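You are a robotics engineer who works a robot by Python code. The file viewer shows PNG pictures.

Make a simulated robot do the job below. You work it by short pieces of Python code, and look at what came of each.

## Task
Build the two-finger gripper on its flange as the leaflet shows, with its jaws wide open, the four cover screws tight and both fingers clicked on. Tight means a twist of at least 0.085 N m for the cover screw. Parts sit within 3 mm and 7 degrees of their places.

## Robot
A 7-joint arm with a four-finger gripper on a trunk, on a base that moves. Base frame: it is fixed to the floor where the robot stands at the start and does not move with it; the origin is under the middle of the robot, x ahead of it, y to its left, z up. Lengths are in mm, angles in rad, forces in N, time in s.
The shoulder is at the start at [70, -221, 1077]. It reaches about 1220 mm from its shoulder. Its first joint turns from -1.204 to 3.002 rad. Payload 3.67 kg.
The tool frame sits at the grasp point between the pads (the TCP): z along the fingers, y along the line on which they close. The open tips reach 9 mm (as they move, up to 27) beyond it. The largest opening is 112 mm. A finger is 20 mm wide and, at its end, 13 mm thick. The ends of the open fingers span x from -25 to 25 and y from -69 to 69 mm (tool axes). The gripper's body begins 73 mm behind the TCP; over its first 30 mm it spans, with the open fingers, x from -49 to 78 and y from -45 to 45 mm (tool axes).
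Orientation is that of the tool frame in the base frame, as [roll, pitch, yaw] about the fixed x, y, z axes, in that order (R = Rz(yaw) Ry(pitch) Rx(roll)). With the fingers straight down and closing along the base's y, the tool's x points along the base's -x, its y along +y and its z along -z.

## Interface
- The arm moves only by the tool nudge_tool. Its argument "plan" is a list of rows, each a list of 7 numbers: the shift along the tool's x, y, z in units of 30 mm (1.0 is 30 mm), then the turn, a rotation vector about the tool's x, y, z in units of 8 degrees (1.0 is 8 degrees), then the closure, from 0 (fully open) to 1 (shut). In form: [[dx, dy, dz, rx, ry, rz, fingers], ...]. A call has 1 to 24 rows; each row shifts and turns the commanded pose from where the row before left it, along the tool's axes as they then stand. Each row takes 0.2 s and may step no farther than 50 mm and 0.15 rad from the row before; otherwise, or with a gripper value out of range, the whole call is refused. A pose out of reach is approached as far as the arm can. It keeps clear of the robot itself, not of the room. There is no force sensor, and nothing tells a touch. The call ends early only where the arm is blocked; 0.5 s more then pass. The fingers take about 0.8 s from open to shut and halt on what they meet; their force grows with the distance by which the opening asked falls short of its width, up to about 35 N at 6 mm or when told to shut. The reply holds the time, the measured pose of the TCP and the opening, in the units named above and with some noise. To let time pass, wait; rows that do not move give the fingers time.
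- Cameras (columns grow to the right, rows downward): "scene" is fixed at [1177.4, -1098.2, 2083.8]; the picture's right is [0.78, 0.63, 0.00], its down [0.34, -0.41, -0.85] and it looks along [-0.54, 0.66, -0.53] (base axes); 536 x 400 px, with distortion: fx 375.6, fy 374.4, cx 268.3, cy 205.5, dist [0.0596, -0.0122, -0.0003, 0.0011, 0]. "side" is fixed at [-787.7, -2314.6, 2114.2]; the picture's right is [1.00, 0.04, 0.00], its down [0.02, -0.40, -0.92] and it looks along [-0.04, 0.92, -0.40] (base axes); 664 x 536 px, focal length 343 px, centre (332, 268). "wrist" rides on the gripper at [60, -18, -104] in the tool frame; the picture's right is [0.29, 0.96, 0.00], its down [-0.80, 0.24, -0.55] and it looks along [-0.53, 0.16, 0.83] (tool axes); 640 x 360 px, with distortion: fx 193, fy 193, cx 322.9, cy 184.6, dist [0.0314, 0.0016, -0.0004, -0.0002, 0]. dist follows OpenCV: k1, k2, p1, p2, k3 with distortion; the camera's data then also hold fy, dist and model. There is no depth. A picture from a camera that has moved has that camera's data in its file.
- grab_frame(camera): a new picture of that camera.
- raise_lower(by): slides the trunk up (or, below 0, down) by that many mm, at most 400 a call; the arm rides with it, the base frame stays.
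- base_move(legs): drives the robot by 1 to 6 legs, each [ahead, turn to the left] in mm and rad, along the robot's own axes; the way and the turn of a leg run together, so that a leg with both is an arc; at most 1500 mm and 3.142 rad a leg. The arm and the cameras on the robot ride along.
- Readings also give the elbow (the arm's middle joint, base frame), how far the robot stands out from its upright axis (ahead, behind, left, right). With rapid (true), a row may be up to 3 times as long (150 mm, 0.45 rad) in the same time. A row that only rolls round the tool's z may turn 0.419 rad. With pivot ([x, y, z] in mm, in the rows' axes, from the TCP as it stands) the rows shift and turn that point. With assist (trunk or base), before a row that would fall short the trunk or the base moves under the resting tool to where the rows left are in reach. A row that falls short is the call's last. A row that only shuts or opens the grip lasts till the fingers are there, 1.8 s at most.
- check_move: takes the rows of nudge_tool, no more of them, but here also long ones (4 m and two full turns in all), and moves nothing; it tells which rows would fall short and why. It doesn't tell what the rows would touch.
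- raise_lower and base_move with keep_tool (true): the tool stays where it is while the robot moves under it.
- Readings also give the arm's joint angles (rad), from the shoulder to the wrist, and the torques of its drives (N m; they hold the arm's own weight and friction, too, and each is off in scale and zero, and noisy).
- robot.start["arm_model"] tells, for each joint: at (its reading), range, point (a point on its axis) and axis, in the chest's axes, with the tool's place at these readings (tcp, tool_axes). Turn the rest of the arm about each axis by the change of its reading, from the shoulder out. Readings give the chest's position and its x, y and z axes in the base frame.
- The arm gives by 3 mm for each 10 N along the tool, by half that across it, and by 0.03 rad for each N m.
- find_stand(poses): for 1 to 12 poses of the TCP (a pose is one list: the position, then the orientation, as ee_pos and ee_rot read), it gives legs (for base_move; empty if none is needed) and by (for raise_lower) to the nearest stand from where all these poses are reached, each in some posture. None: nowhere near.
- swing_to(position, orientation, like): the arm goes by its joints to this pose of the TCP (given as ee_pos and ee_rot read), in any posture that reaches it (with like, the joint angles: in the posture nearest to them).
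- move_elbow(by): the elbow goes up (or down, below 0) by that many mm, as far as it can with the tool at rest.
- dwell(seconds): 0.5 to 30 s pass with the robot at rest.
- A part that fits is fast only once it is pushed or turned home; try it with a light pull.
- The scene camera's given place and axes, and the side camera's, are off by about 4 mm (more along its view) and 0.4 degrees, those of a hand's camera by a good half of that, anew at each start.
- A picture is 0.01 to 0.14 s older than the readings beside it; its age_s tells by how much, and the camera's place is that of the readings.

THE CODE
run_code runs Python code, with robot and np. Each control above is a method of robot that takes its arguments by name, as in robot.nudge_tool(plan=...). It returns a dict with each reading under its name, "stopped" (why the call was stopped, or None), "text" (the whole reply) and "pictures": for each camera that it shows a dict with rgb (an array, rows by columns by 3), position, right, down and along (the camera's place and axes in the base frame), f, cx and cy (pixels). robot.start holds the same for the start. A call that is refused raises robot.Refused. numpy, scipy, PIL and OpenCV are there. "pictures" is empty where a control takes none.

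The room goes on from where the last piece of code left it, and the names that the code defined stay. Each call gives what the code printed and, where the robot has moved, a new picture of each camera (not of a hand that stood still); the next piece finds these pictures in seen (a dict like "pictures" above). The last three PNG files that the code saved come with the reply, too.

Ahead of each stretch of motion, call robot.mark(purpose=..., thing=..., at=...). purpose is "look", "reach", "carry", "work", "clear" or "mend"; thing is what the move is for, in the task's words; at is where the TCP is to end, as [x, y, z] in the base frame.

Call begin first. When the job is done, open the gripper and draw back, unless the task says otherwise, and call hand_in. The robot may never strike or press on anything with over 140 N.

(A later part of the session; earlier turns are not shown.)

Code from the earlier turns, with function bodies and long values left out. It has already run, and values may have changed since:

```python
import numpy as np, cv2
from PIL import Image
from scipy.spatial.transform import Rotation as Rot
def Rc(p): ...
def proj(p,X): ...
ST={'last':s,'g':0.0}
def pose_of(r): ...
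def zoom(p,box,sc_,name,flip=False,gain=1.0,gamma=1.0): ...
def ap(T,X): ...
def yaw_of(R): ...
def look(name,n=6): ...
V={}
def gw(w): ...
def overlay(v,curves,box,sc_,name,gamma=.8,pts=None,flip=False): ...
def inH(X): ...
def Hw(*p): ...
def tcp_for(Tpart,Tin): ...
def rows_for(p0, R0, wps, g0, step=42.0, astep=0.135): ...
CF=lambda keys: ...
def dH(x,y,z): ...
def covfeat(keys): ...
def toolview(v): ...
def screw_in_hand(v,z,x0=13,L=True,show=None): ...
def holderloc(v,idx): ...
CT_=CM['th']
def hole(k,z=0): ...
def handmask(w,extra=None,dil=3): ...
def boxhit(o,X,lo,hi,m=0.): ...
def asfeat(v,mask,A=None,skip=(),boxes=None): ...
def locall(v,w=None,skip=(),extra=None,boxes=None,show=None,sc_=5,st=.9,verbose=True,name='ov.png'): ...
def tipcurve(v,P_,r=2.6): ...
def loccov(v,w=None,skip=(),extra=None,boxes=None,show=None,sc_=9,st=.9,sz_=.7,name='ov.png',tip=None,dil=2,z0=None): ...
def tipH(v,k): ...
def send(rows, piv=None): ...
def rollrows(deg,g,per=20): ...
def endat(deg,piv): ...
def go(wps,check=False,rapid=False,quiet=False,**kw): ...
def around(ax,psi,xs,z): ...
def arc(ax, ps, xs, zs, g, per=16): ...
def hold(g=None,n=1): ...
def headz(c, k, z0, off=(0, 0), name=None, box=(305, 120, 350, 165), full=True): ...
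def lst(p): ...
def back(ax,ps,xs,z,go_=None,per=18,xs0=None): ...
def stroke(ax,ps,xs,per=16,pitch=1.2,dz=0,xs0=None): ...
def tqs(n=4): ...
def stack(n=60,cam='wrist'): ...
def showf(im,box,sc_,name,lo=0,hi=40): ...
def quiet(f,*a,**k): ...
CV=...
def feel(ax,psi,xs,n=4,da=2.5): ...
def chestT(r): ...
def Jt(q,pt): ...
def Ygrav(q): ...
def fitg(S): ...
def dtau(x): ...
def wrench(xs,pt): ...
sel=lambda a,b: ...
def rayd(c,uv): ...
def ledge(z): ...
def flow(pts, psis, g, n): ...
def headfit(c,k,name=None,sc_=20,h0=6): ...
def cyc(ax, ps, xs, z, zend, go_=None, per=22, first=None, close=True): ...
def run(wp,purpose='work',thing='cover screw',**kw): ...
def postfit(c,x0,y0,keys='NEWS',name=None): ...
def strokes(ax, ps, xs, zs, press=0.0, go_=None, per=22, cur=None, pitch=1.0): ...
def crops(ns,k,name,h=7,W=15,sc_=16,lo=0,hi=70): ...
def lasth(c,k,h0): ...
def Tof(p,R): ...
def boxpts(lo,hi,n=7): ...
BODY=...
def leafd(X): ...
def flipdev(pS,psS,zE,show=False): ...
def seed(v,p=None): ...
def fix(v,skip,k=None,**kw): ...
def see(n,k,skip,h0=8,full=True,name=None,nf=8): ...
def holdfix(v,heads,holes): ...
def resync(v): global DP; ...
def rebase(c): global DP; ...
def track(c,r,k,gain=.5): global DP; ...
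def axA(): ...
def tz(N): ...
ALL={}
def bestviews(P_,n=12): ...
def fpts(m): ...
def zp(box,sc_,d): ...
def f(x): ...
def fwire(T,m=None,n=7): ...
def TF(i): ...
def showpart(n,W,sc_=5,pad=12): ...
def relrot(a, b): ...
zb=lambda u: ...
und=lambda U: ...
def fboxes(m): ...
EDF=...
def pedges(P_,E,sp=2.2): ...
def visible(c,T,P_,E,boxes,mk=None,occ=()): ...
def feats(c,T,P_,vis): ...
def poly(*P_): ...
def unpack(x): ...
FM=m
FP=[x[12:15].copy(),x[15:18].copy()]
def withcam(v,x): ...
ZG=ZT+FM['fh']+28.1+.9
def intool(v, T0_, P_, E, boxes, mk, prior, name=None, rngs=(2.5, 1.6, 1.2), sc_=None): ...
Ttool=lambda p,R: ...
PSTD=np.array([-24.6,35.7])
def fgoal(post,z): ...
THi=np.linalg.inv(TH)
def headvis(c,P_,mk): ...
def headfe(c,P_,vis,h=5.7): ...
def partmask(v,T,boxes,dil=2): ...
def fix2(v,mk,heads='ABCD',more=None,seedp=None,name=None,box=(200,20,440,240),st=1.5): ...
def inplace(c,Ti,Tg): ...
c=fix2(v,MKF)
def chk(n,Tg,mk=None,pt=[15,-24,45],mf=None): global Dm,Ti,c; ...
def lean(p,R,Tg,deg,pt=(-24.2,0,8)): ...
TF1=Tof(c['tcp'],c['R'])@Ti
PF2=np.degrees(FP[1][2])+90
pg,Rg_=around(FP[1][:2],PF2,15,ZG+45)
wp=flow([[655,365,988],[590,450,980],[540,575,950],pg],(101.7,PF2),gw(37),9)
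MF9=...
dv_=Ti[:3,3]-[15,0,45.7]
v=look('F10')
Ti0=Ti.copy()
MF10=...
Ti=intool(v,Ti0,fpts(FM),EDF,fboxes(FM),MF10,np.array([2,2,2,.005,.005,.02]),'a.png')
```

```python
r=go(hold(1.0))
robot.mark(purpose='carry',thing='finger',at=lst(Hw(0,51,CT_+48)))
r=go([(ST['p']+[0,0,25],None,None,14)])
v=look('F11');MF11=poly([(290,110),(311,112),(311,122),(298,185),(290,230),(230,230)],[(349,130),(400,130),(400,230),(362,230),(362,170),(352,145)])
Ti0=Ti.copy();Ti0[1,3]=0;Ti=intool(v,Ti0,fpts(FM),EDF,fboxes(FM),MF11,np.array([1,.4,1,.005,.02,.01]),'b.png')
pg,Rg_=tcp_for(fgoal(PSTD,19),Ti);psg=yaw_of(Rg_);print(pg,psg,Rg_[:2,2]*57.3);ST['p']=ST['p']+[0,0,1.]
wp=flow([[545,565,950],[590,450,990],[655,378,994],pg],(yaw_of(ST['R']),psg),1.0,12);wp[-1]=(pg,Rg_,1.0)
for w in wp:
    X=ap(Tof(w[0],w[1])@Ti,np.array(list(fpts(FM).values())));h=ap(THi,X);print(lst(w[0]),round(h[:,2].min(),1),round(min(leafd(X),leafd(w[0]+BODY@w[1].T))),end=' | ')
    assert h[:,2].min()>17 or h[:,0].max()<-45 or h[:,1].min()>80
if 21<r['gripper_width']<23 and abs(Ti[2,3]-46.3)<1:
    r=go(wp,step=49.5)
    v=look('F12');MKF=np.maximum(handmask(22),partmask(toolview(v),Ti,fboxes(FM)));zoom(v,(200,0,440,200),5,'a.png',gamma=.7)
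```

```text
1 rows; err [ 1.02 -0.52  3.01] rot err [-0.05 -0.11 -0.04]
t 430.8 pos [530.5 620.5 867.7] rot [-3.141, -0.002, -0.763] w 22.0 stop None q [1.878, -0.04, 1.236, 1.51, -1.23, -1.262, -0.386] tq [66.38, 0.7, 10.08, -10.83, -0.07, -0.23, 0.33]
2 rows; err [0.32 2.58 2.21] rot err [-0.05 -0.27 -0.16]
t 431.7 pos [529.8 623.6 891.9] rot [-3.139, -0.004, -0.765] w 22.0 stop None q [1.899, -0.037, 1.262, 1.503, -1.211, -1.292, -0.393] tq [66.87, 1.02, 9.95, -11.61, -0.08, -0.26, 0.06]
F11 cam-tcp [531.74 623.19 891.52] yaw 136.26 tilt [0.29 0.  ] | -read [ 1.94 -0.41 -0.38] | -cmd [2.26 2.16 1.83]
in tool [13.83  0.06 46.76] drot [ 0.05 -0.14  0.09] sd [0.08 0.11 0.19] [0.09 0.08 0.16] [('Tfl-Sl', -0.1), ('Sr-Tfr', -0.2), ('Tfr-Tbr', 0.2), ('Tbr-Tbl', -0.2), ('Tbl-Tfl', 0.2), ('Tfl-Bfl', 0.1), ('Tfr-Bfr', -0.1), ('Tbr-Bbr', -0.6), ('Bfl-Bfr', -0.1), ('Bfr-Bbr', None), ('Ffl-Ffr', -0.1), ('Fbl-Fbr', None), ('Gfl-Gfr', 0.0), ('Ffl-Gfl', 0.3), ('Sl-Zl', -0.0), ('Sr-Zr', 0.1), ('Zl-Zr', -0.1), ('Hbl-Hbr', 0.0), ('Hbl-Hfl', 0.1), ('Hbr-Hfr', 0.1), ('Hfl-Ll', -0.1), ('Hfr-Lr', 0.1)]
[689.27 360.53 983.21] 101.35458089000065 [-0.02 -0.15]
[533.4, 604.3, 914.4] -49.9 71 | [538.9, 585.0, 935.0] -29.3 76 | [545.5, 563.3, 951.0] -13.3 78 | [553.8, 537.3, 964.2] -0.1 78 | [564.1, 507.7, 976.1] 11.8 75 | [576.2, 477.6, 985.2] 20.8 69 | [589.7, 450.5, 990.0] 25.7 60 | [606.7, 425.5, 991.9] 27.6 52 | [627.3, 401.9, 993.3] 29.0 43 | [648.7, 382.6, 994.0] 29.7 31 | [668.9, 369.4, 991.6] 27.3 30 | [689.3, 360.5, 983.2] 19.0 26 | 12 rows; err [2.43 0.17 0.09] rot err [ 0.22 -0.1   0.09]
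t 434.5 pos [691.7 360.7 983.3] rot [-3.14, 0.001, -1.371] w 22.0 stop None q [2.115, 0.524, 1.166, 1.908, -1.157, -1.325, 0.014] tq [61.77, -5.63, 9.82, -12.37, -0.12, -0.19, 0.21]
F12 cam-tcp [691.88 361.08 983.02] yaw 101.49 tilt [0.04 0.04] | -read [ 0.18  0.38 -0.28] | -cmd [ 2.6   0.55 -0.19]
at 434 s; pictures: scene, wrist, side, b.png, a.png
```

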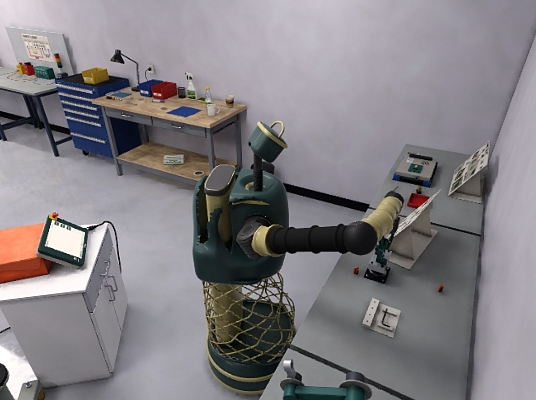

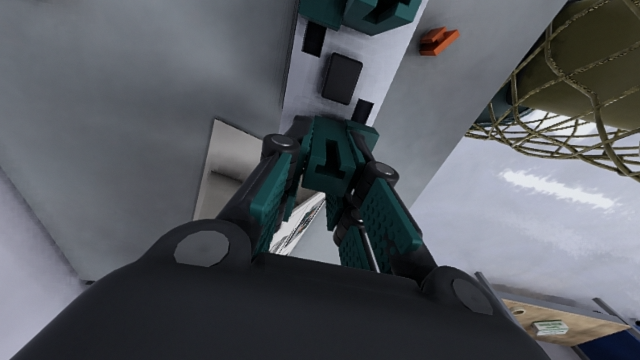

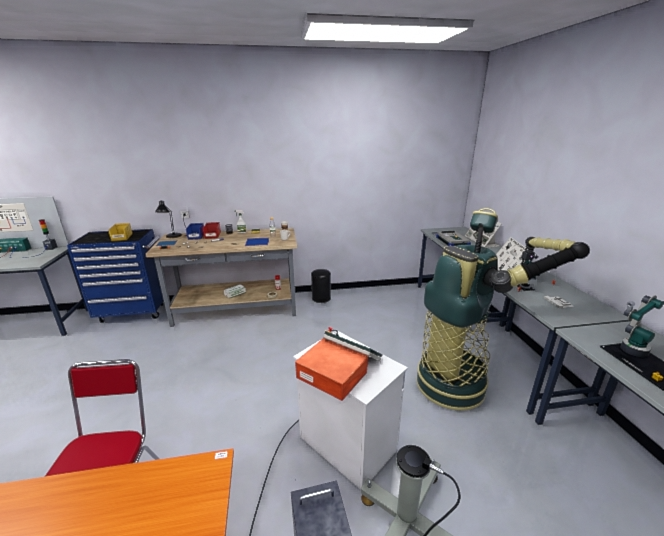

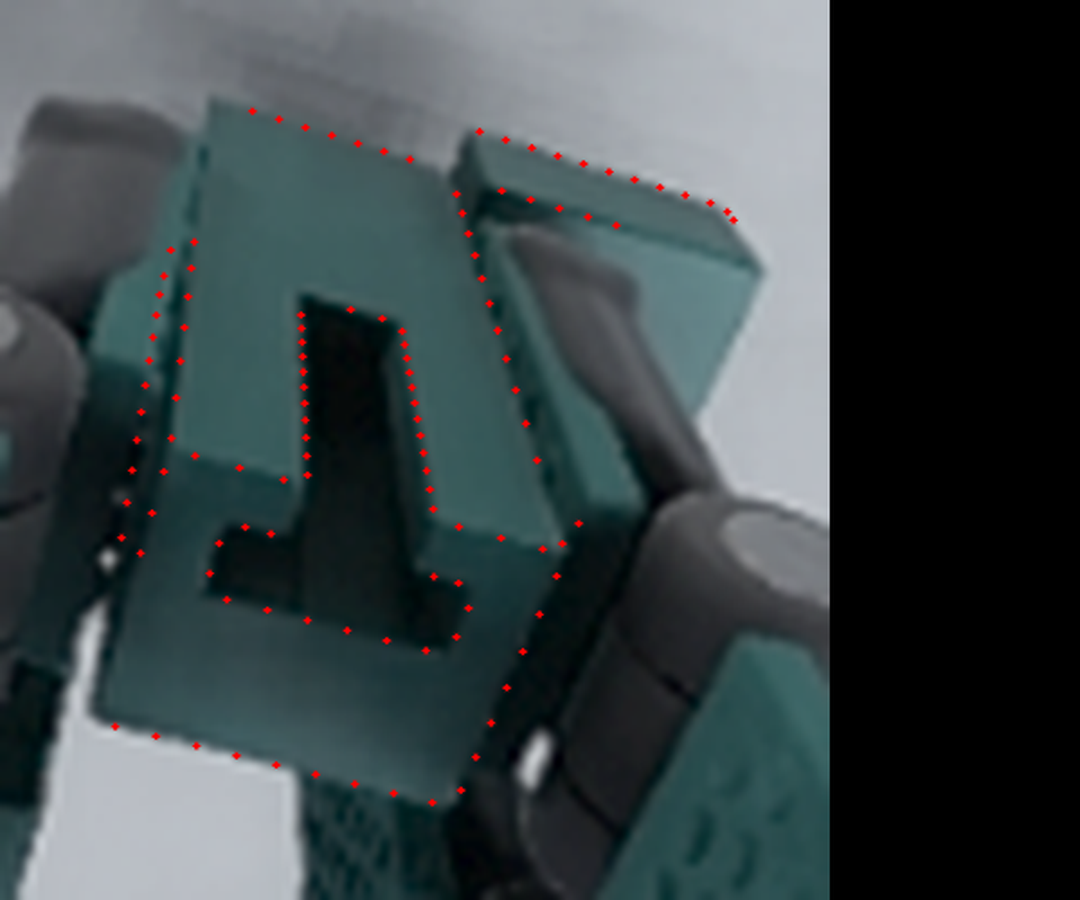

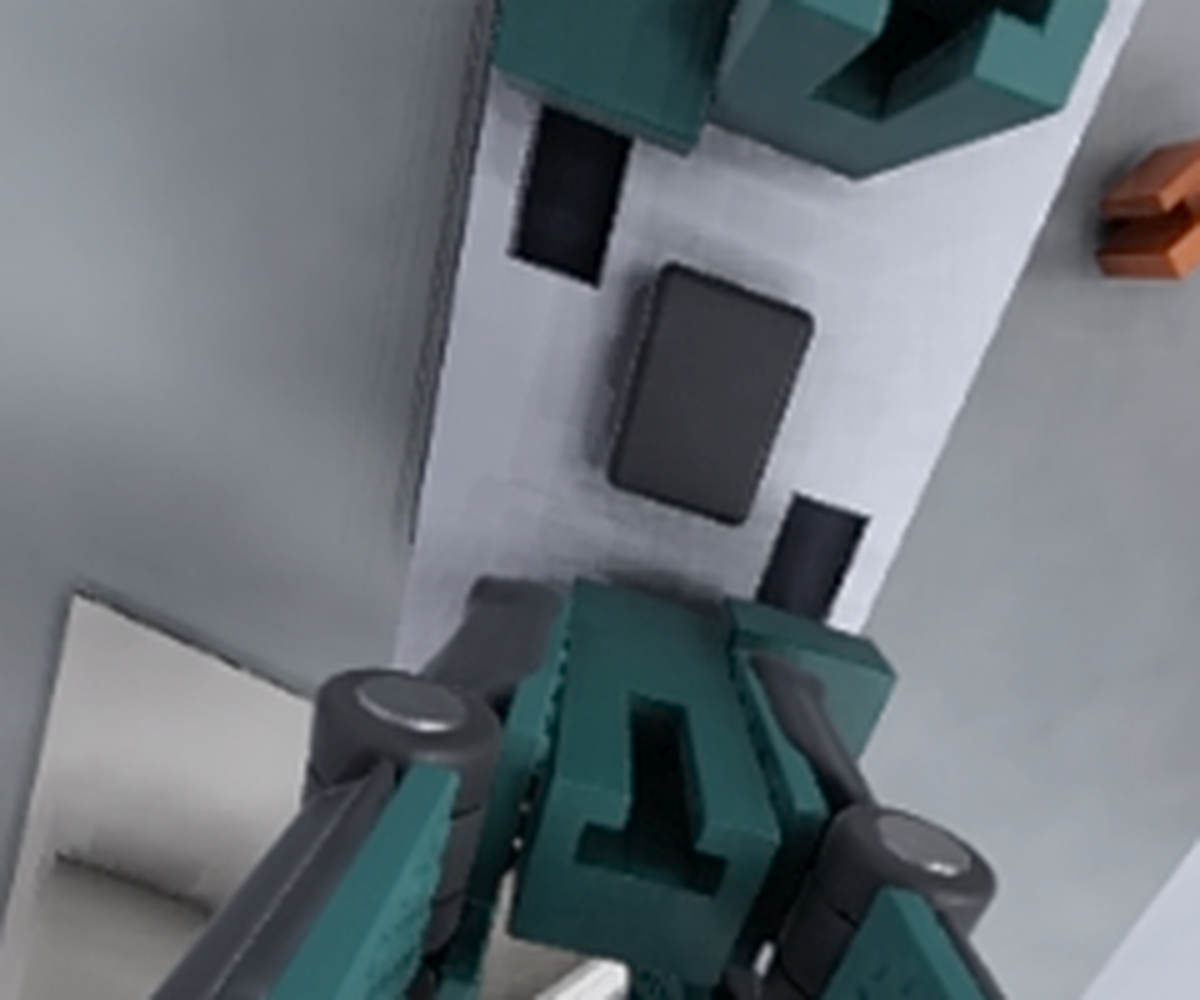

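```python
import inspect
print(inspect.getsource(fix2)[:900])
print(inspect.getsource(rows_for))
v=V['F12']
MK2=np.maximum(MKF,partmask(v,TF1,fboxes(FM),4))
c=fix2(v,MK2,name='a.png')
Dm=inplace(c,Ti,fgoal(PSTD,15))
zoom(v,(0,0,640,360),2,'b.png',gamma=.8)
print(TF1, Ti)
```

```text
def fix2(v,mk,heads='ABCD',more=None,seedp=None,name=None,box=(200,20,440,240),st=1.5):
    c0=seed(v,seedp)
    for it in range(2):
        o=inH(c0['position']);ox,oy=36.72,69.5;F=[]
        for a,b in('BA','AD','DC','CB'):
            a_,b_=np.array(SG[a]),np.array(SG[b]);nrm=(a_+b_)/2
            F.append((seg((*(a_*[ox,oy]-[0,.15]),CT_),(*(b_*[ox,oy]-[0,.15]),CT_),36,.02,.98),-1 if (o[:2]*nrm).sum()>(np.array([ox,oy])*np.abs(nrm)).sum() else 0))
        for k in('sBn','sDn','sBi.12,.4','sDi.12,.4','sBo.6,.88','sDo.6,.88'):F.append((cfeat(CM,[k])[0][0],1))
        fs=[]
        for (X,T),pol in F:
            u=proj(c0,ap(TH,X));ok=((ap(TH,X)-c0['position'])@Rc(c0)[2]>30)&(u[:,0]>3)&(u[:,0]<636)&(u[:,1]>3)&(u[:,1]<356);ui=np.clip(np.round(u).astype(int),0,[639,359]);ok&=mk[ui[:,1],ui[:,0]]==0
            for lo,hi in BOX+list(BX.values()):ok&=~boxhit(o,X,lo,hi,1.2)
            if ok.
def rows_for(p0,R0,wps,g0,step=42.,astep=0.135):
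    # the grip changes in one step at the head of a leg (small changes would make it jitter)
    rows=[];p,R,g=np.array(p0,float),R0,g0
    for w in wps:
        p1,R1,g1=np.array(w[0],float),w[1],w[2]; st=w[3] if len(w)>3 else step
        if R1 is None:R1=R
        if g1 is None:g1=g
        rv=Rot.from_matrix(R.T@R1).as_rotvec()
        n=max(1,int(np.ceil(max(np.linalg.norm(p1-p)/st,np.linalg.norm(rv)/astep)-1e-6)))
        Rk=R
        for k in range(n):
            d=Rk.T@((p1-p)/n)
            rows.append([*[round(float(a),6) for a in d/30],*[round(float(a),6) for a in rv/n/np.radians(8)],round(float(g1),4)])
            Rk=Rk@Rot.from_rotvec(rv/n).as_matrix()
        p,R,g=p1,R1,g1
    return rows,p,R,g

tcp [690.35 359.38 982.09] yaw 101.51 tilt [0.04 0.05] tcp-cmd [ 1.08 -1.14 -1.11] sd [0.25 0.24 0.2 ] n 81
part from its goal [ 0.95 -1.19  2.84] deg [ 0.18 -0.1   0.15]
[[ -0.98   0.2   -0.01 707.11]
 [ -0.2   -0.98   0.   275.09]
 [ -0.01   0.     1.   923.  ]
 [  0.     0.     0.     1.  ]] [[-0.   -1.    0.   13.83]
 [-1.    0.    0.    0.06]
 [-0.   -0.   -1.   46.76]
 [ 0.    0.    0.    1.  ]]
at 434 s; pictures: a.png, b.png
```

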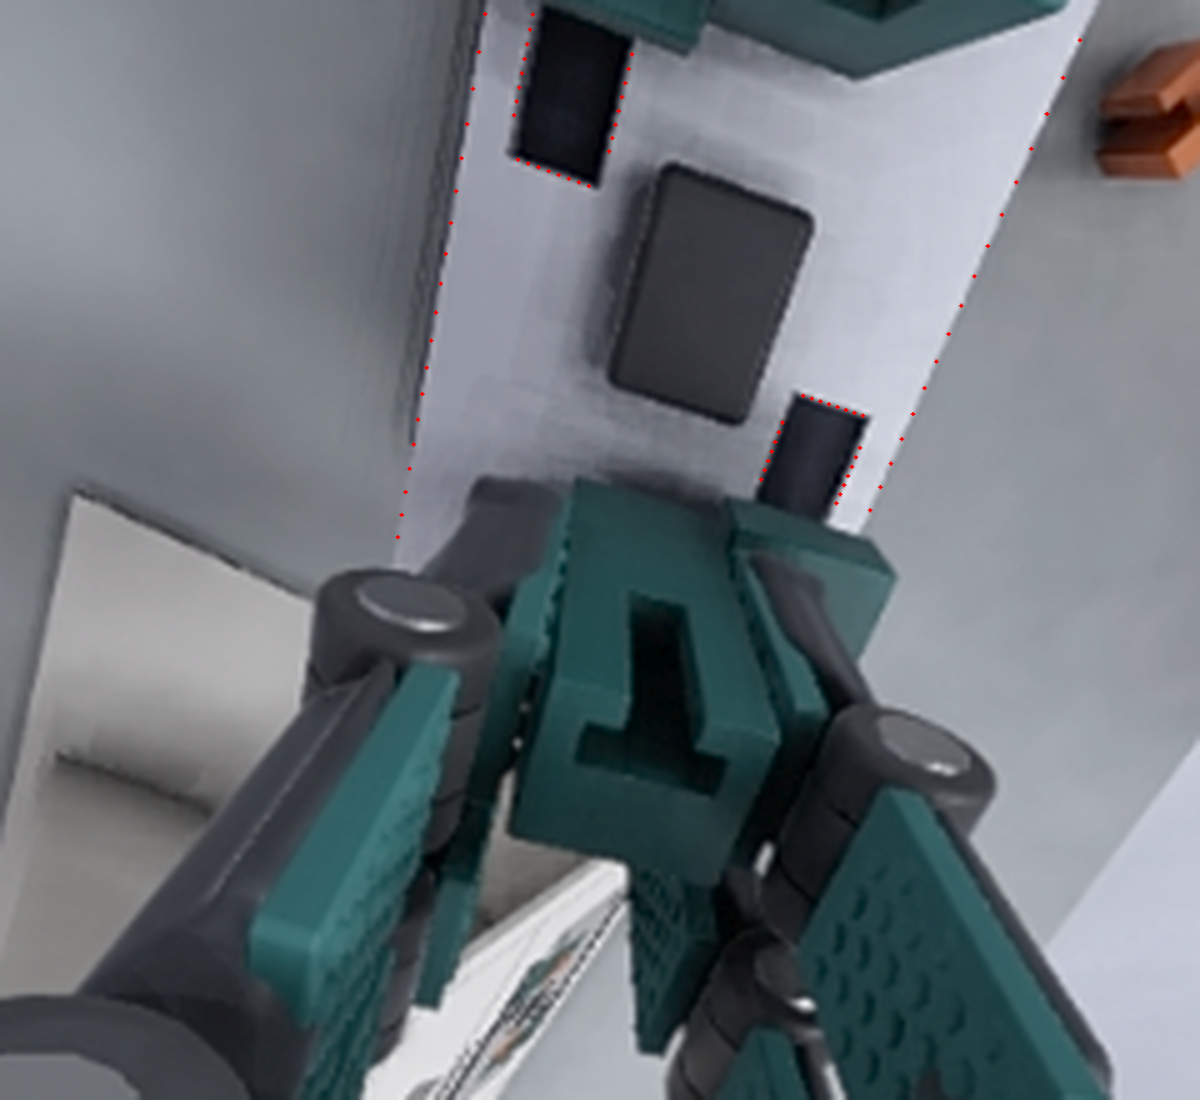

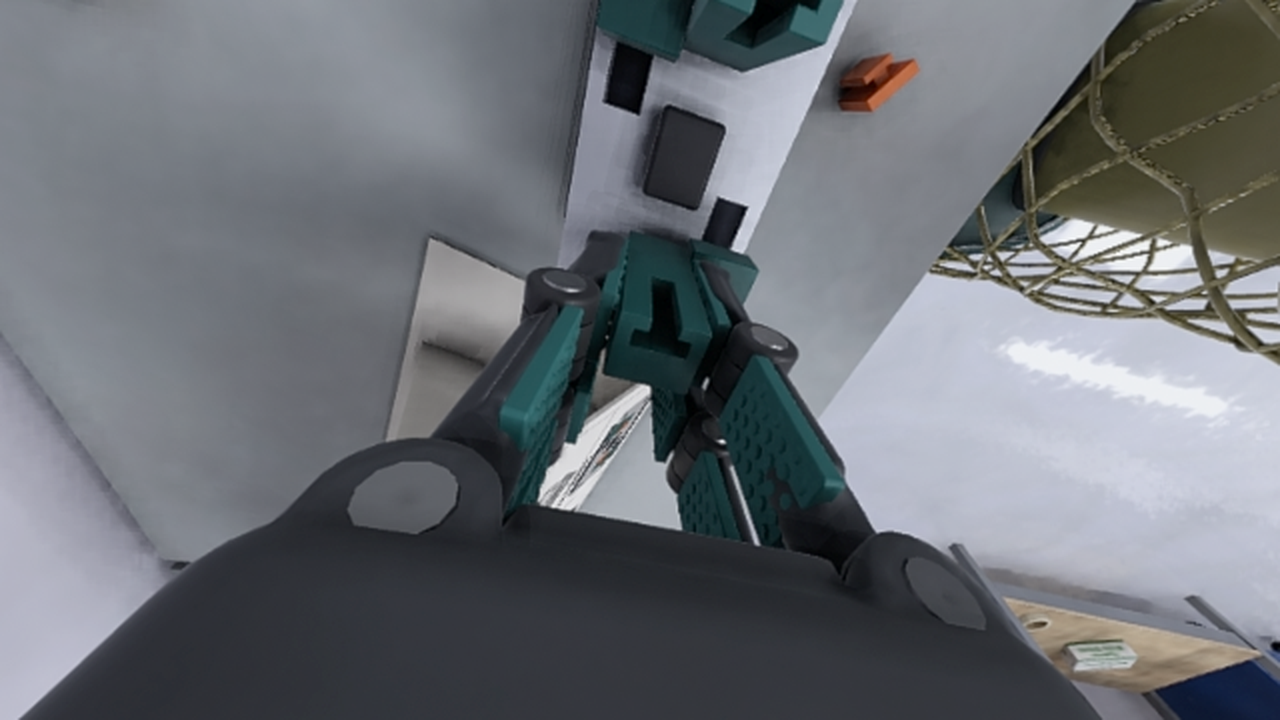

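```python
rebase(c)
p1,R1=tcp_for(fgoal(PSTD,16),Ti);p2,_=tcp_for(fgoal(PSTD,9),Ti)
print(p1,p2,ST['p'],Rot.from_matrix(R1@ST['R'].T).as_rotvec()*57.3)
robot.mark(purpose='carry',thing='finger',at=lst(p2))
r=go([(p1,ST['R'],None),(p1*.5+p2*.5,ST['R'],None),(p2,ST['R'],None)])
chk('F13',fgoal(PSTD,CT_),mk=MK2,mf=MF11)
```

```text
[689.27 360.53 980.21] [689.27 360.53 973.21] [690.35 359.38 982.09] [0. 0. 0.]
3 rows; err [0.23 2.97 6.99] rot err [-0.33  0.03  0.26]
t 435.4 pos [689.5 363.5 980.2] rot [3.139, -0.008, -1.368] w 22.0 stop None q [2.105, 0.517, 1.171, 1.902, -1.161, -1.333, 0.017] tq [52.56, -5.58, 5.45, -7.23, 0.19, -0.31, 0.29]
F13 F [ 0.7  0.3 12.7] tcp-cmd [-0.7  1.6  5.4] in tool [13.86  0.04 46.74] w 22.0 part from its goal [-0.27  1.45 11.2 ] deg [-0.27  0.04  0.02]
at 435 s; pictures: scene, wrist, side
```

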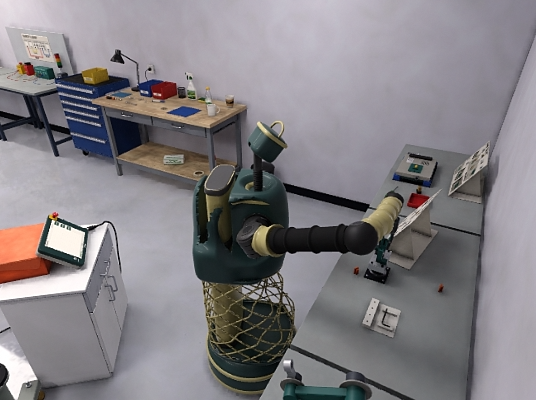

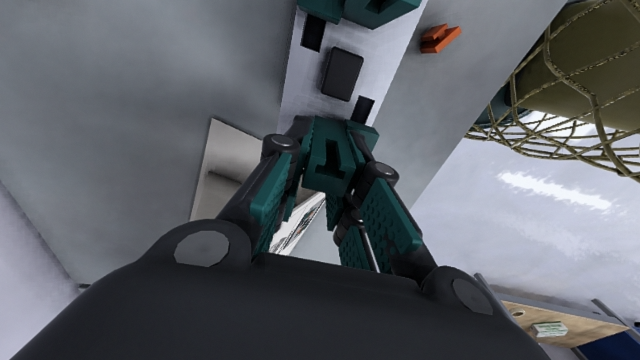

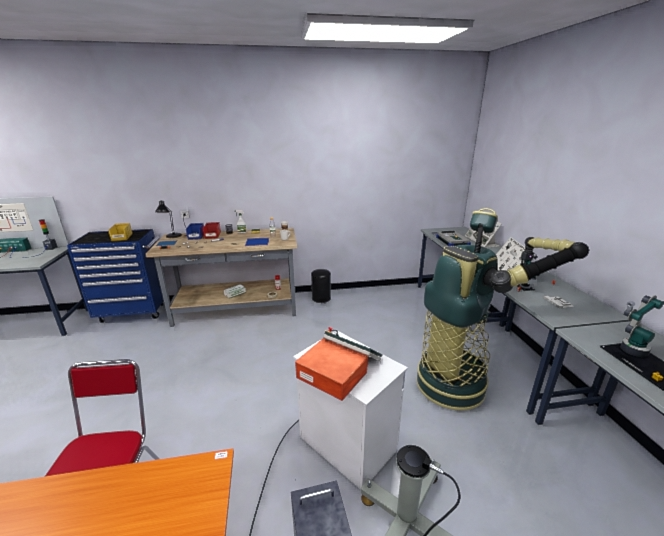

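```python
Tg=fgoal(PSTD,CT_)
corr=-Tg[:3,:3]@np.array([Dm[0,3],Dm[1,3],0]);print(corr)
pa=ST['p']+[0,0,4.2];pb=pa+corr
robot.mark(purpose='mend',thing='finger',at=lst(pb))
r=go([(pa+corr*.3,ST['R'],None),(pb,ST['R'],None)])
chk('F14',Tg,mk=MK2,mf=MF11)
```

```text
[ 0.56 -1.37  0.  ]
2 rows; err [-0.53  2.94  1.39] rot err [-0.03 -0.02  0.21]
t 436.3 pos [689.3 362.1 978.8] rot [3.141, -0.003, -1.369] w 22.0 stop None q [2.108, 0.518, 1.168, 1.908, -1.164, -1.326, 0.019] tq [61.69, -5.34, 10.2, -13.48, 0.03, -0.27, 0.2]
F14 F [-0.3 -0.6 -0.9] tcp-cmd [-0.6  1.8 -0.2] in tool [13.85  0.01 46.8 ] w 22.0 part from its goal [0.3  0.35 9.64] deg [-0.12 -0.17  0.07]
at 436 s; pictures: scene, wrist, side
```

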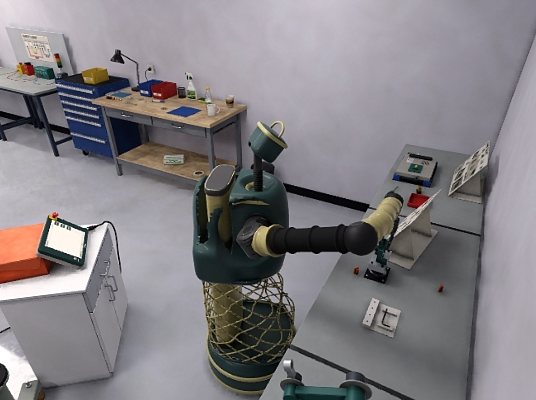

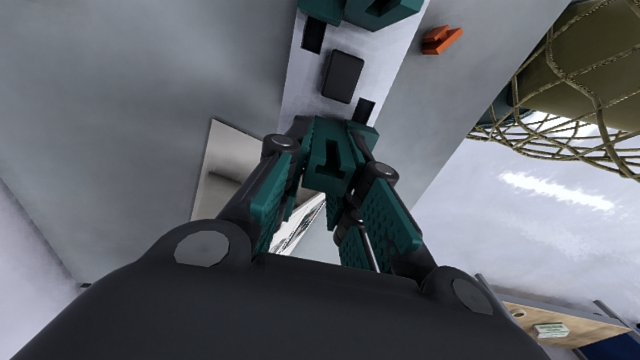

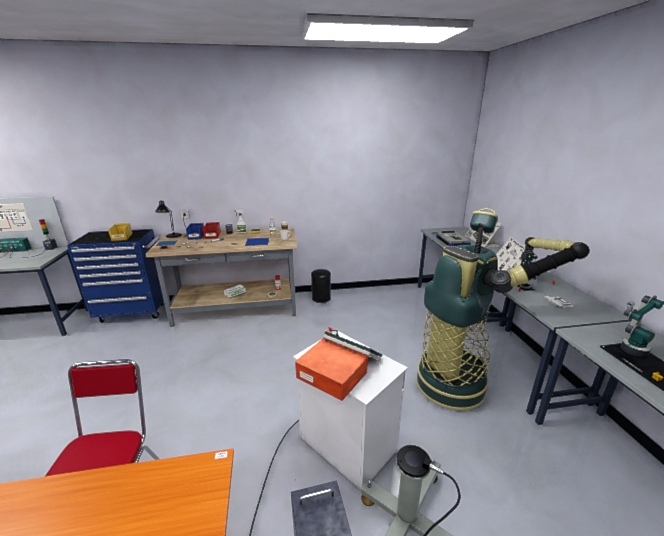

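```python
pS,RS=ST['p'].copy(),ST['R'].copy()
corr=-Tg[:3,:3]@np.array([.2,.2,0])
pa=pS+corr+[0,0,-7.5]
pb,Rb=lean(pS+corr+[0,0,-17.5],RS,Tg,[.5,-.9,0])
robot.mark(purpose='work',thing='finger',at=lst(c['tcp']+[0,0,-9]))
r=go([(pa,RS,None,4),(pb,Rb,None,4)])
chk('F15',Tg,mk=MK2,mf=MF11)
```

```text
5 rows; err [ 1.15  3.05 10.61] rot err [-0.65  0.52  0.21]
t 437.5 pos [690.4 361.6 971. ] rot [-3.138, -0.003, -1.369] w 22.0 stop None q [2.103, 0.517, 1.154, 1.913, -1.173, -1.311, 0.021] tq [48.76, -6.4, 4.52, -5.89, 0.08, -0.06, 0.29]
F15 F [-0.1  0.  17.2] tcp-cmd [-0.5  1.8  8.5] in tool [13.97 -0.03 46.59] w 22.0 part from its goal [-0.02 -0.24  1.56] deg [-0.16 -0.25 -0.08]
at 437 s; pictures: scene, wrist, side
```

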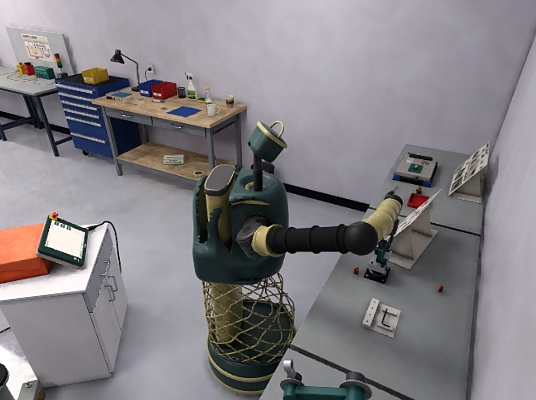

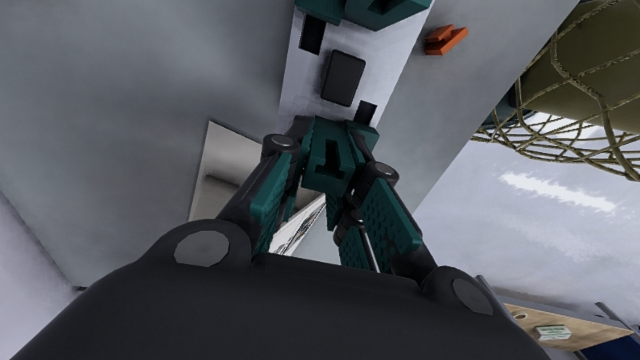

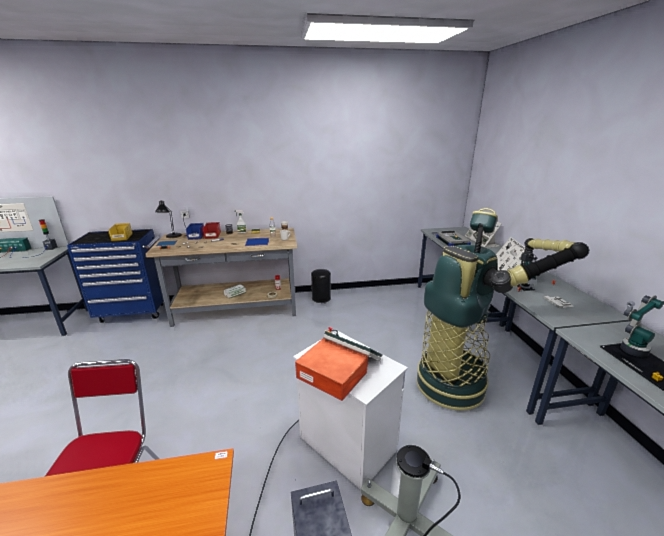

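```python
pc,Rc_=lean(pS+corr+[0,0,-25],RS,Tg,[1.0,-1.4,0])
r=go([(pc,Rc_,None,4)])
chk('F16',Tg,mk=MK2,mf=MF11)
```

```text
2 rows; err [ 0.82  3.11 17.59] rot err [-1.08  0.13  0.2 ]
t 438.1 pos [690.  361.5 970.8] rot [-3.124, -0.003, -1.369] w 22.0 stop None q [2.103, 0.517, 1.159, 1.918, -1.189, -1.312, 0.031] tq [35.08, -9.22, -0.78, 1.9, 0.84, 0.8, 0.25]
F16 F [-2.3  3.3 35.9] tcp-cmd [-0.3 -0.1 15.4] in tool [14.06  0.32 46.38] w 22.0 part from its goal [-0.08 -2.36  1.51] deg [-0.27 -0.16 -0.14]
at 438 s; pictures: scene, wrist, side
```

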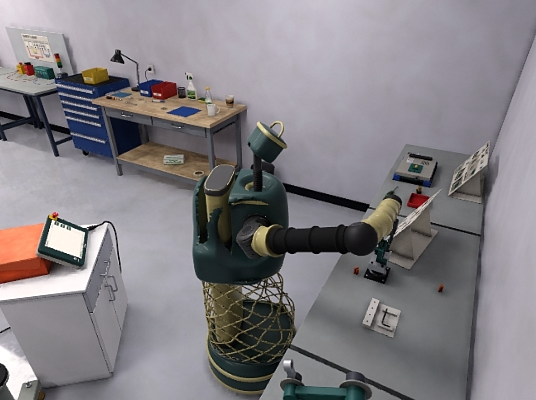

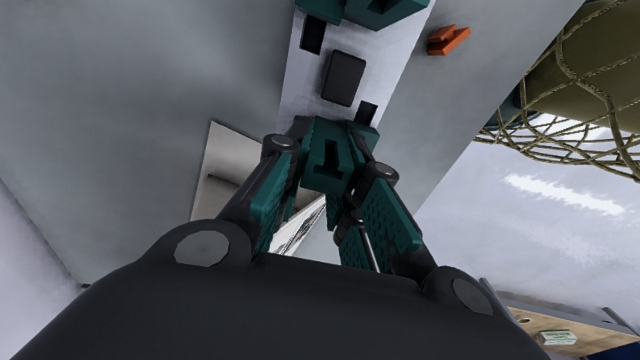

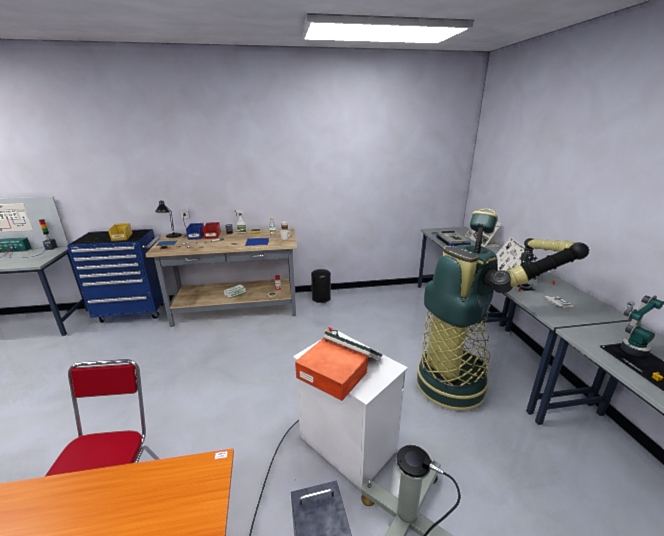

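```python
for n,f in(('F15','a.png'),('F16','b.png')):
    v=V[n];pm=pose_of(v['read'])[0];c_=fix2(v,MK2,seedp=pm-[1.7,1.25,2.1],name=f,box=(240,0,480,200));print(pm,v['tcp'],v['R'][:2,2]*57.3)
```

```text
tcp [688.76 360.39 968.9 ] yaw 101.68 tilt [ 0.38 -0.15] tcp-cmd [-0.49  1.84  8.51] sd [0.23 0.22 0.16] n 79
[690.4 361.6 971. ] [689.95 362.28 968.95] [ 0.39 -0.16]
tcp [688.47 360.4  968.7 ] yaw 101.68 tilt [1.11 0.03] tcp-cmd [-0.71  2.01 15.49] sd [0.23 0.22 0.16] n 81
[690.  361.5 970.8] [691.27 361.7  969.05] [1.11 0.01]
at 438 s; pictures: a.png, b.png
```

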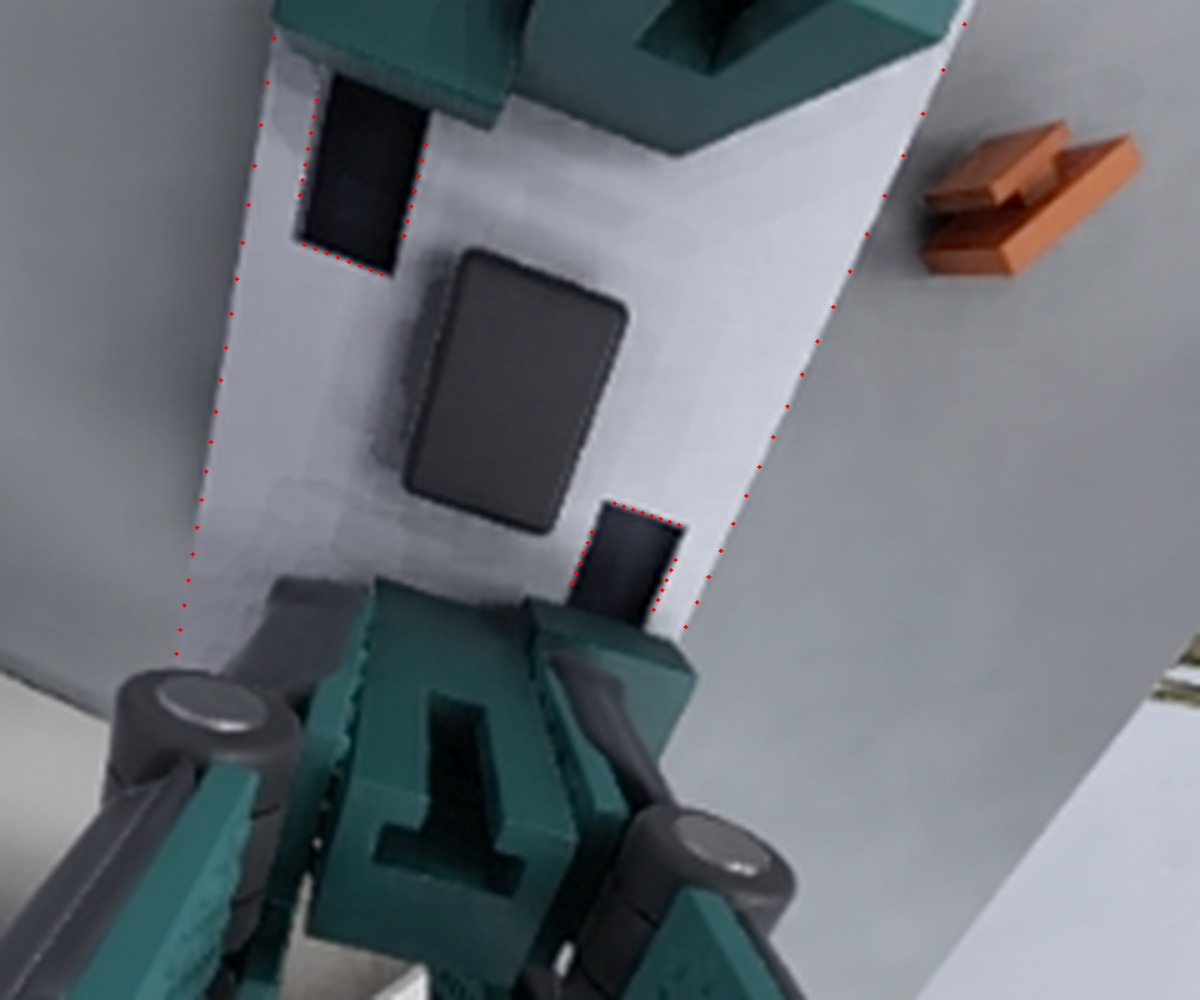

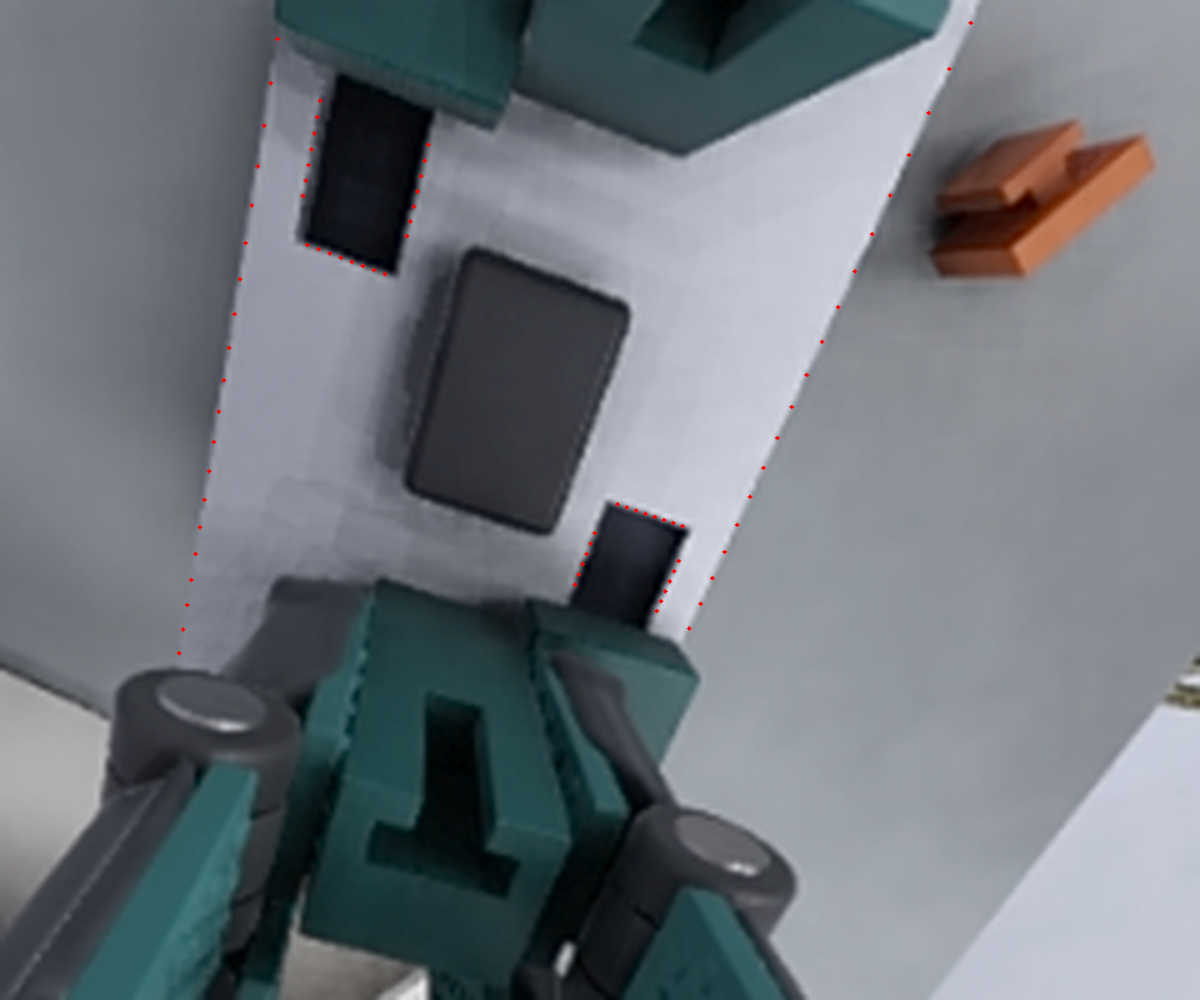

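```python
pz=pS+corr;pz[2]=969.1+3.0
robot.mark(purpose='work',thing='finger',at=lst([688.8,360.4,969.2]))
r=go([(pz,RS,None,7)])
def chk(n,Tg,mk=None,pt=[15,-24,45],mf=None):
    global Ti,c,Dm
    r=ST['last'];v=quiet(look,n);F=quiet(wrench,[r],pt)
    c=quiet(fix2,v,mk,seedp=pose_of(r)[0]-[1.7,1.25,2.1]);Ti=quiet(intool,v,Ti,fpts(FM),EDF,fboxes(FM),mf,np.array([1,.3,1.5,.01,.02,.01]))
    print(n,'F',F[:3].round(1),'tcp',c['tcp'].round(2),'tcp-cmd',(c['tcp']-ST['p']).round(1),'in tool',Ti[:3,3].round(2),'w',r['gripper_width'],end=' ');Dm=inplace(c,Ti,Tg)
chk('F17',Tg,mk=MK2,mf=MF11)
```

```text
3 rows; err [ 0.33  2.88 -0.7 ] rot err [ 0.29 -0.44  0.32]
t 439.0 pos [690.  361.8 971.4] rot [-3.134, 0.001, -1.367] w 22.0 stop None q [2.108, 0.518, 1.157, 1.918, -1.175, -1.309, 0.024] tq [67.78, -4.53, 12.34, -12.22, 0.46, -0.16, 0.14]
F17 F [-0.4  1.8 -7.3] tcp [688.44 360.73 969.22] tcp-cmd [-1.2  1.8 -2.9] in tool [14.09  0.09 46.3 ] w 22.0 part from its goal [-0.3   0.22  2.1 ] deg [-0.02 -0.01  0.08]
at 439 s; pictures: scene, wrist, side
```

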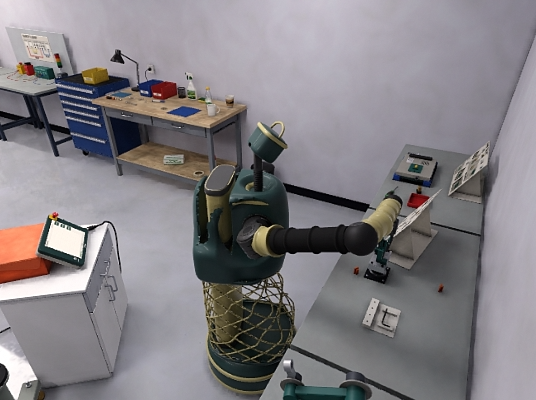

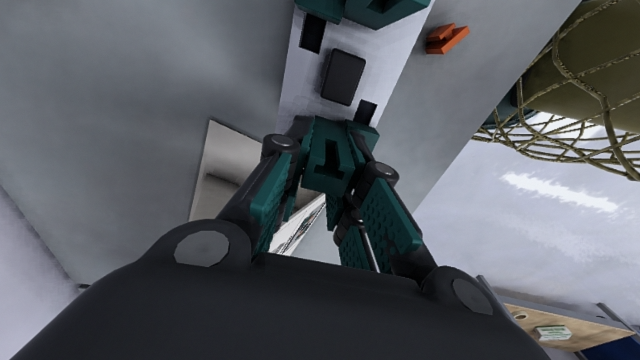

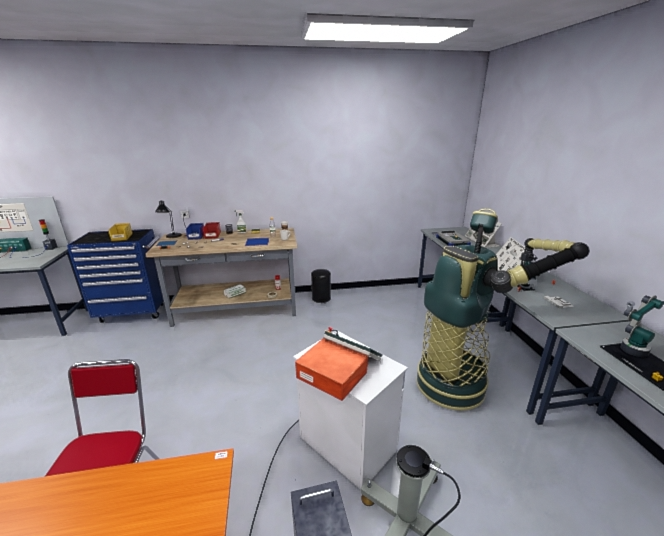

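```python
TF2=Tof(c['tcp'],c['R'])@Ti;print(THi@TF2);cF17=c
CV['F17']=c;CV['F12']=quiet(fix2,V['F12'],MK2,seedp=[690.35,359.38,982.09])
print(list(CV.keys()));print(list(ALL.keys()));print(list(V.keys()))
print(EDF)
```

```text
[[ 1.   -0.   -0.   -0.7 ]
 [ 0.    1.    0.   35.92]
 [ 0.   -0.    1.    5.43]
 [ 0.    0.    0.    1.  ]]
['S9', 'S10', 'S12', 'S13', 'S14', 'S15', 'S16', 'S17', 'S18', 'S19', 'S20', 'S21', 'S22', 'S26', 'B8', 'B7', 'B9', 'B10', 'B11', 'B12', 'B13', 'B14', 'B15', 'B16', 'B17', 'B18', 'D8', 'D9', 'D10', 'D11', 'D12', 'D13', 'D14', 'A10', 'A11', 'A12', 'A13', 'A14', 'A15', 'A16', 'A17', 'A18', 'A19', 'A110', 'A20', 'A22', 'A24', 'D7', 'C20', 'C21', 'C22', 'C24', 'F17', 'F12']
['H1', 'P2', 'P', 'W0', 'G1', 'G2', 'G3', 'G4', 'G5', 'G6', 'G7', 'G8', 'K1', 'K2', 'K3', 'M1', 'M2', 'M3', 'M4', 'M5', 'K4', 'K5', 'K6', 'K7', 'K8', 'K9', 'K10', 'L1', 'L2', 'L3', 'L4', 'L5', 'L6', 'L7', 'C1', 'C2', 'C3', 'C4', 'C5', 'C6', 'C7', 'C8', 'S1', 'S2', 'S3', 'S4', 'S5', 'S6', 'S7', 'S8', 'S9', 'S10', 'S11', 'S12', 'S13', 'S14', 'S15', 'S16', 'S17', 'S18', 'S19', 'S20', 'S21', 'S22', 'S23', 'S24', 'S25_0', 'S25_1', 'S25_2', 'S25_3', 'S26', 'B1', 'B2', 'B3', 'B4', 'B5', 'B6', 'B7', 'B8', 'B9', 'B10', 'B11', 'B12', 'B13', 'B14', 'B15', 'B16', 'B17', 'B18', 'D1', 'D2', 'D3', 'D4', 'D5', 'D6', 'D7', 'D8', 'D9', 'D10', 'D11', 'D12', 'D13', 'D14', 'A1', 'A2', 'A3', 'A4', 'A5', 'A6', 'A7', 'A8', 'A9', 'A10', 'A11', 'A12', 'A13', 'A14', 'A15', 'A16', 'A17', 'A18', 'A19', 'A110', 'A20', 'A21', 'A22', 'A23', 'A24', 'F1']
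['H1', 'P2', 'P', 'W0', 'G1', 'G2', 'G3', 'G4', 'G5', 'G6', 'G7', 'G8', 'K1', 'K2', 'K3', 'M1', 'M2', 'M3', 'M4', 'M5', 'K4', 'K5', 'K6', 'K7', 'K8', 'K9', 'K10', 'L1', 'L2', 'L3', 'L4', 'L5', 'L6', 'L7', 'C1', 'C2', 'C3', 'C4', 'C5', 'C6', 'C7', 'C8', 'S1', 'S2', 'S3', 'S4', 'S5', 'S6', 'S7', 'S8', 'S9', 'S10', 'S11', 'S12', 'S13', 'S14', 'S15', 'S16', 'S17', 'S18', 'S19', 'S20', 'S21', 'S22', 'S23', 'S24', 'S25_0', 'S25_1', 'S25_2', 'S25_3', 'S26', 'B1', 'B2', 'B3', 'B4', 'B5', 'B6', 'B7', 'B8', 'B9', 'B10', 'B11', 'B12', 'B13', 'B14', 'B15', 'B16', 'B17', 'B18', 'D1', 'D2', 'D3', 'D4', 'D5', 'D6', 'D7', 'D8', 'D9', 'D10', 'D11', 'D12', 'D13', 'D14', 'A1', 'A2', 'A3', 'A4', 'A5', 'A6', 'A7', 'A8', 'A9', 'A10', 'A11', 'A12', 'A13', 'A14', 'A15', 'A16', 'A17', 'A18', 'A19', 'A110', 'A20', 'A21', 'A22', 'A23', 'A24', 'C20', 'C21', 'C22', 'C23', 'C24', 'F1', 'F2', 'F3', 'F4', 'F5', 'F6', 'F7', 'F8', 'F9', 'F10', 'F11', 'F12', 'F13', 'F14', 'F15', 'F16', 'F17']
['Tfl Sl', 'Sr Tfr', 'Tfr Tbr', 'Tbr Tbl', 'Tbl Tfl', 'Tfl Bfl', 'Tfr Bfr', 'Tbr Bbr', 'Tbl Bbl', 'Bfl Bfr', 'Bfr Bbr', 'Bbr Bbl', 'Ffl Ffr', 'Ffl Fbl', 'Fbl Fbr', 'Gfl Gfr', 'Gfl Gbl', 'Gbl Gbr', 'Ffl Gfl', 'Fbl Gbl', 'Sl Zl', 'Sr Zr', 'Zl Zr', 'Hbl Hbr', 'Hbl Hfl', 'Hbr Hfr', 'Hfl Ll', 'Hfr Lr']
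at 439 s; pictures: none, as the robot has not moved
```

```python
for k in V:
    if k not in ALL:ALL[k]=V[k]
ALL['F17']=CV['F17'];ALL['F12']=CV['F12']
def sheet(P_,names,name,r=32,sc_=6,W=None):
    ims=[]
    for k in names:
        c_=ALL[k];u=proj(c_,np.array(P_,float))[0];z=(np.array(P_)-c_['position'])@Rc(c_)[2];r_=int(max(16,r*193/z));x0=int(np.clip(u[0]-r_,0,640-2*r_));y0=int(np.clip(u[1]-r_,0,360-2*r_))
        if W is None:im=np.array(zoom(c_,(x0,y0,x0+2*r_,y0+2*r_),200/r_,None,gamma=.75))
        else:overlay(c_,W,(x0,y0,x0+2*r_,y0+2*r_),200/r_,'t.png',gamma=.75);im=np.array(Image.open('t.png'))
        im=cv2.resize(im,(400,400)).copy();cv2.putText(im,'%s %d,%d r%d'%(k,x0,y0,r_),(5,20),0,.6,(255,255,0),2);ims.append(im)
    while len(ims)%4:ims.append(np.zeros((400,400,3),np.uint8))
    Image.fromarray(np.vstack([np.hstack(ims[i:i+4]) for i in range(0,len(ims),4)])).save(name)
for P_,f in(((622,245,836),'a.png'),((968,385,836),'b.png')):
    b=bestviews(P_,60);sel=[]
    for z,k,u,pos in b:
        if all(np.linalg.norm(np.array(pos)-np.array(q[3]))>35 for q in sel):sel.append((z,k,u,pos))
    for s in sel[:12]:print(s)
    sheet(P_,[s[1] for s in sel[:12]],f)
```

```text
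(169, 'M4', [33.0, 231.0], [799.0, 44.0, 957.0])
(169, 'C24', [331.0, 35.0], [636.0, 239.0, 1048.0])
(180, 'M1', [77.0, 155.0], [749.0, 51.0, 1000.0])
(180, 'S18', [271.0, 62.0], [650.0, 283.0, 1048.0])
(181, 'G1', [293.0, 193.0], [514.0, 220.0, 982.0])
(188, 'F15', [443.0, 40.0], [717.0, 308.0, 1069.0])
(203, 'A8', [471.0, 105.0], [760.0, 326.0, 1050.0])
(207, 'S22', [386.0, 118.0], [696.0, 196.0, 1048.0])
(208, 'M5', [297.0, 104.0], [671.0, 66.0, 965.0])
(209, 'D10', [445.0, 120.0], [703.0, 363.0, 1048.0])
(226, 'F6', [403.0, 116.0], [731.0, 236.0, 1069.0])
(228, 'A3', [76.0, 279.0], [876.0, 3.0, 968.0])
(174, 'C2', [552.0, 246.0], [991.0, 144.0, 952.0])
(202, 'F7', [34.0, 69.0], [733.0, 236.0, 1068.0])
(205, 'C1', [514.0, 216.0], [992.0, 143.0, 988.0])
(234, 'S12', [54.0, 154.0], [705.0, 199.0, 1051.0])
(246, 'C7', [543.0, 171.0], [673.0, 368.0, 1050.0])
(268, 'S18', [541.0, 197.0], [650.0, 283.0, 1048.0])
(279, 'D7', [133.0, 209.0], [652.0, 327.0, 1051.0])
(287, 'C8', [511.0, 148.0], [672.0, 358.0, 1102.0])
(308, 'M5', [538.0, 149.0], [671.0, 66.0, 965.0])
(313, 'B10', [430.0, 239.0], [695.0, 260.0, 1048.0])
(373, 'L7', [332.0, 236.0], [700.0, 273.0, 1090.0])
(383, 'K10', [309.0, 248.0], [661.0, 302.0, 1086.0])
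at 439 s; pictures: a.png, b.png
```

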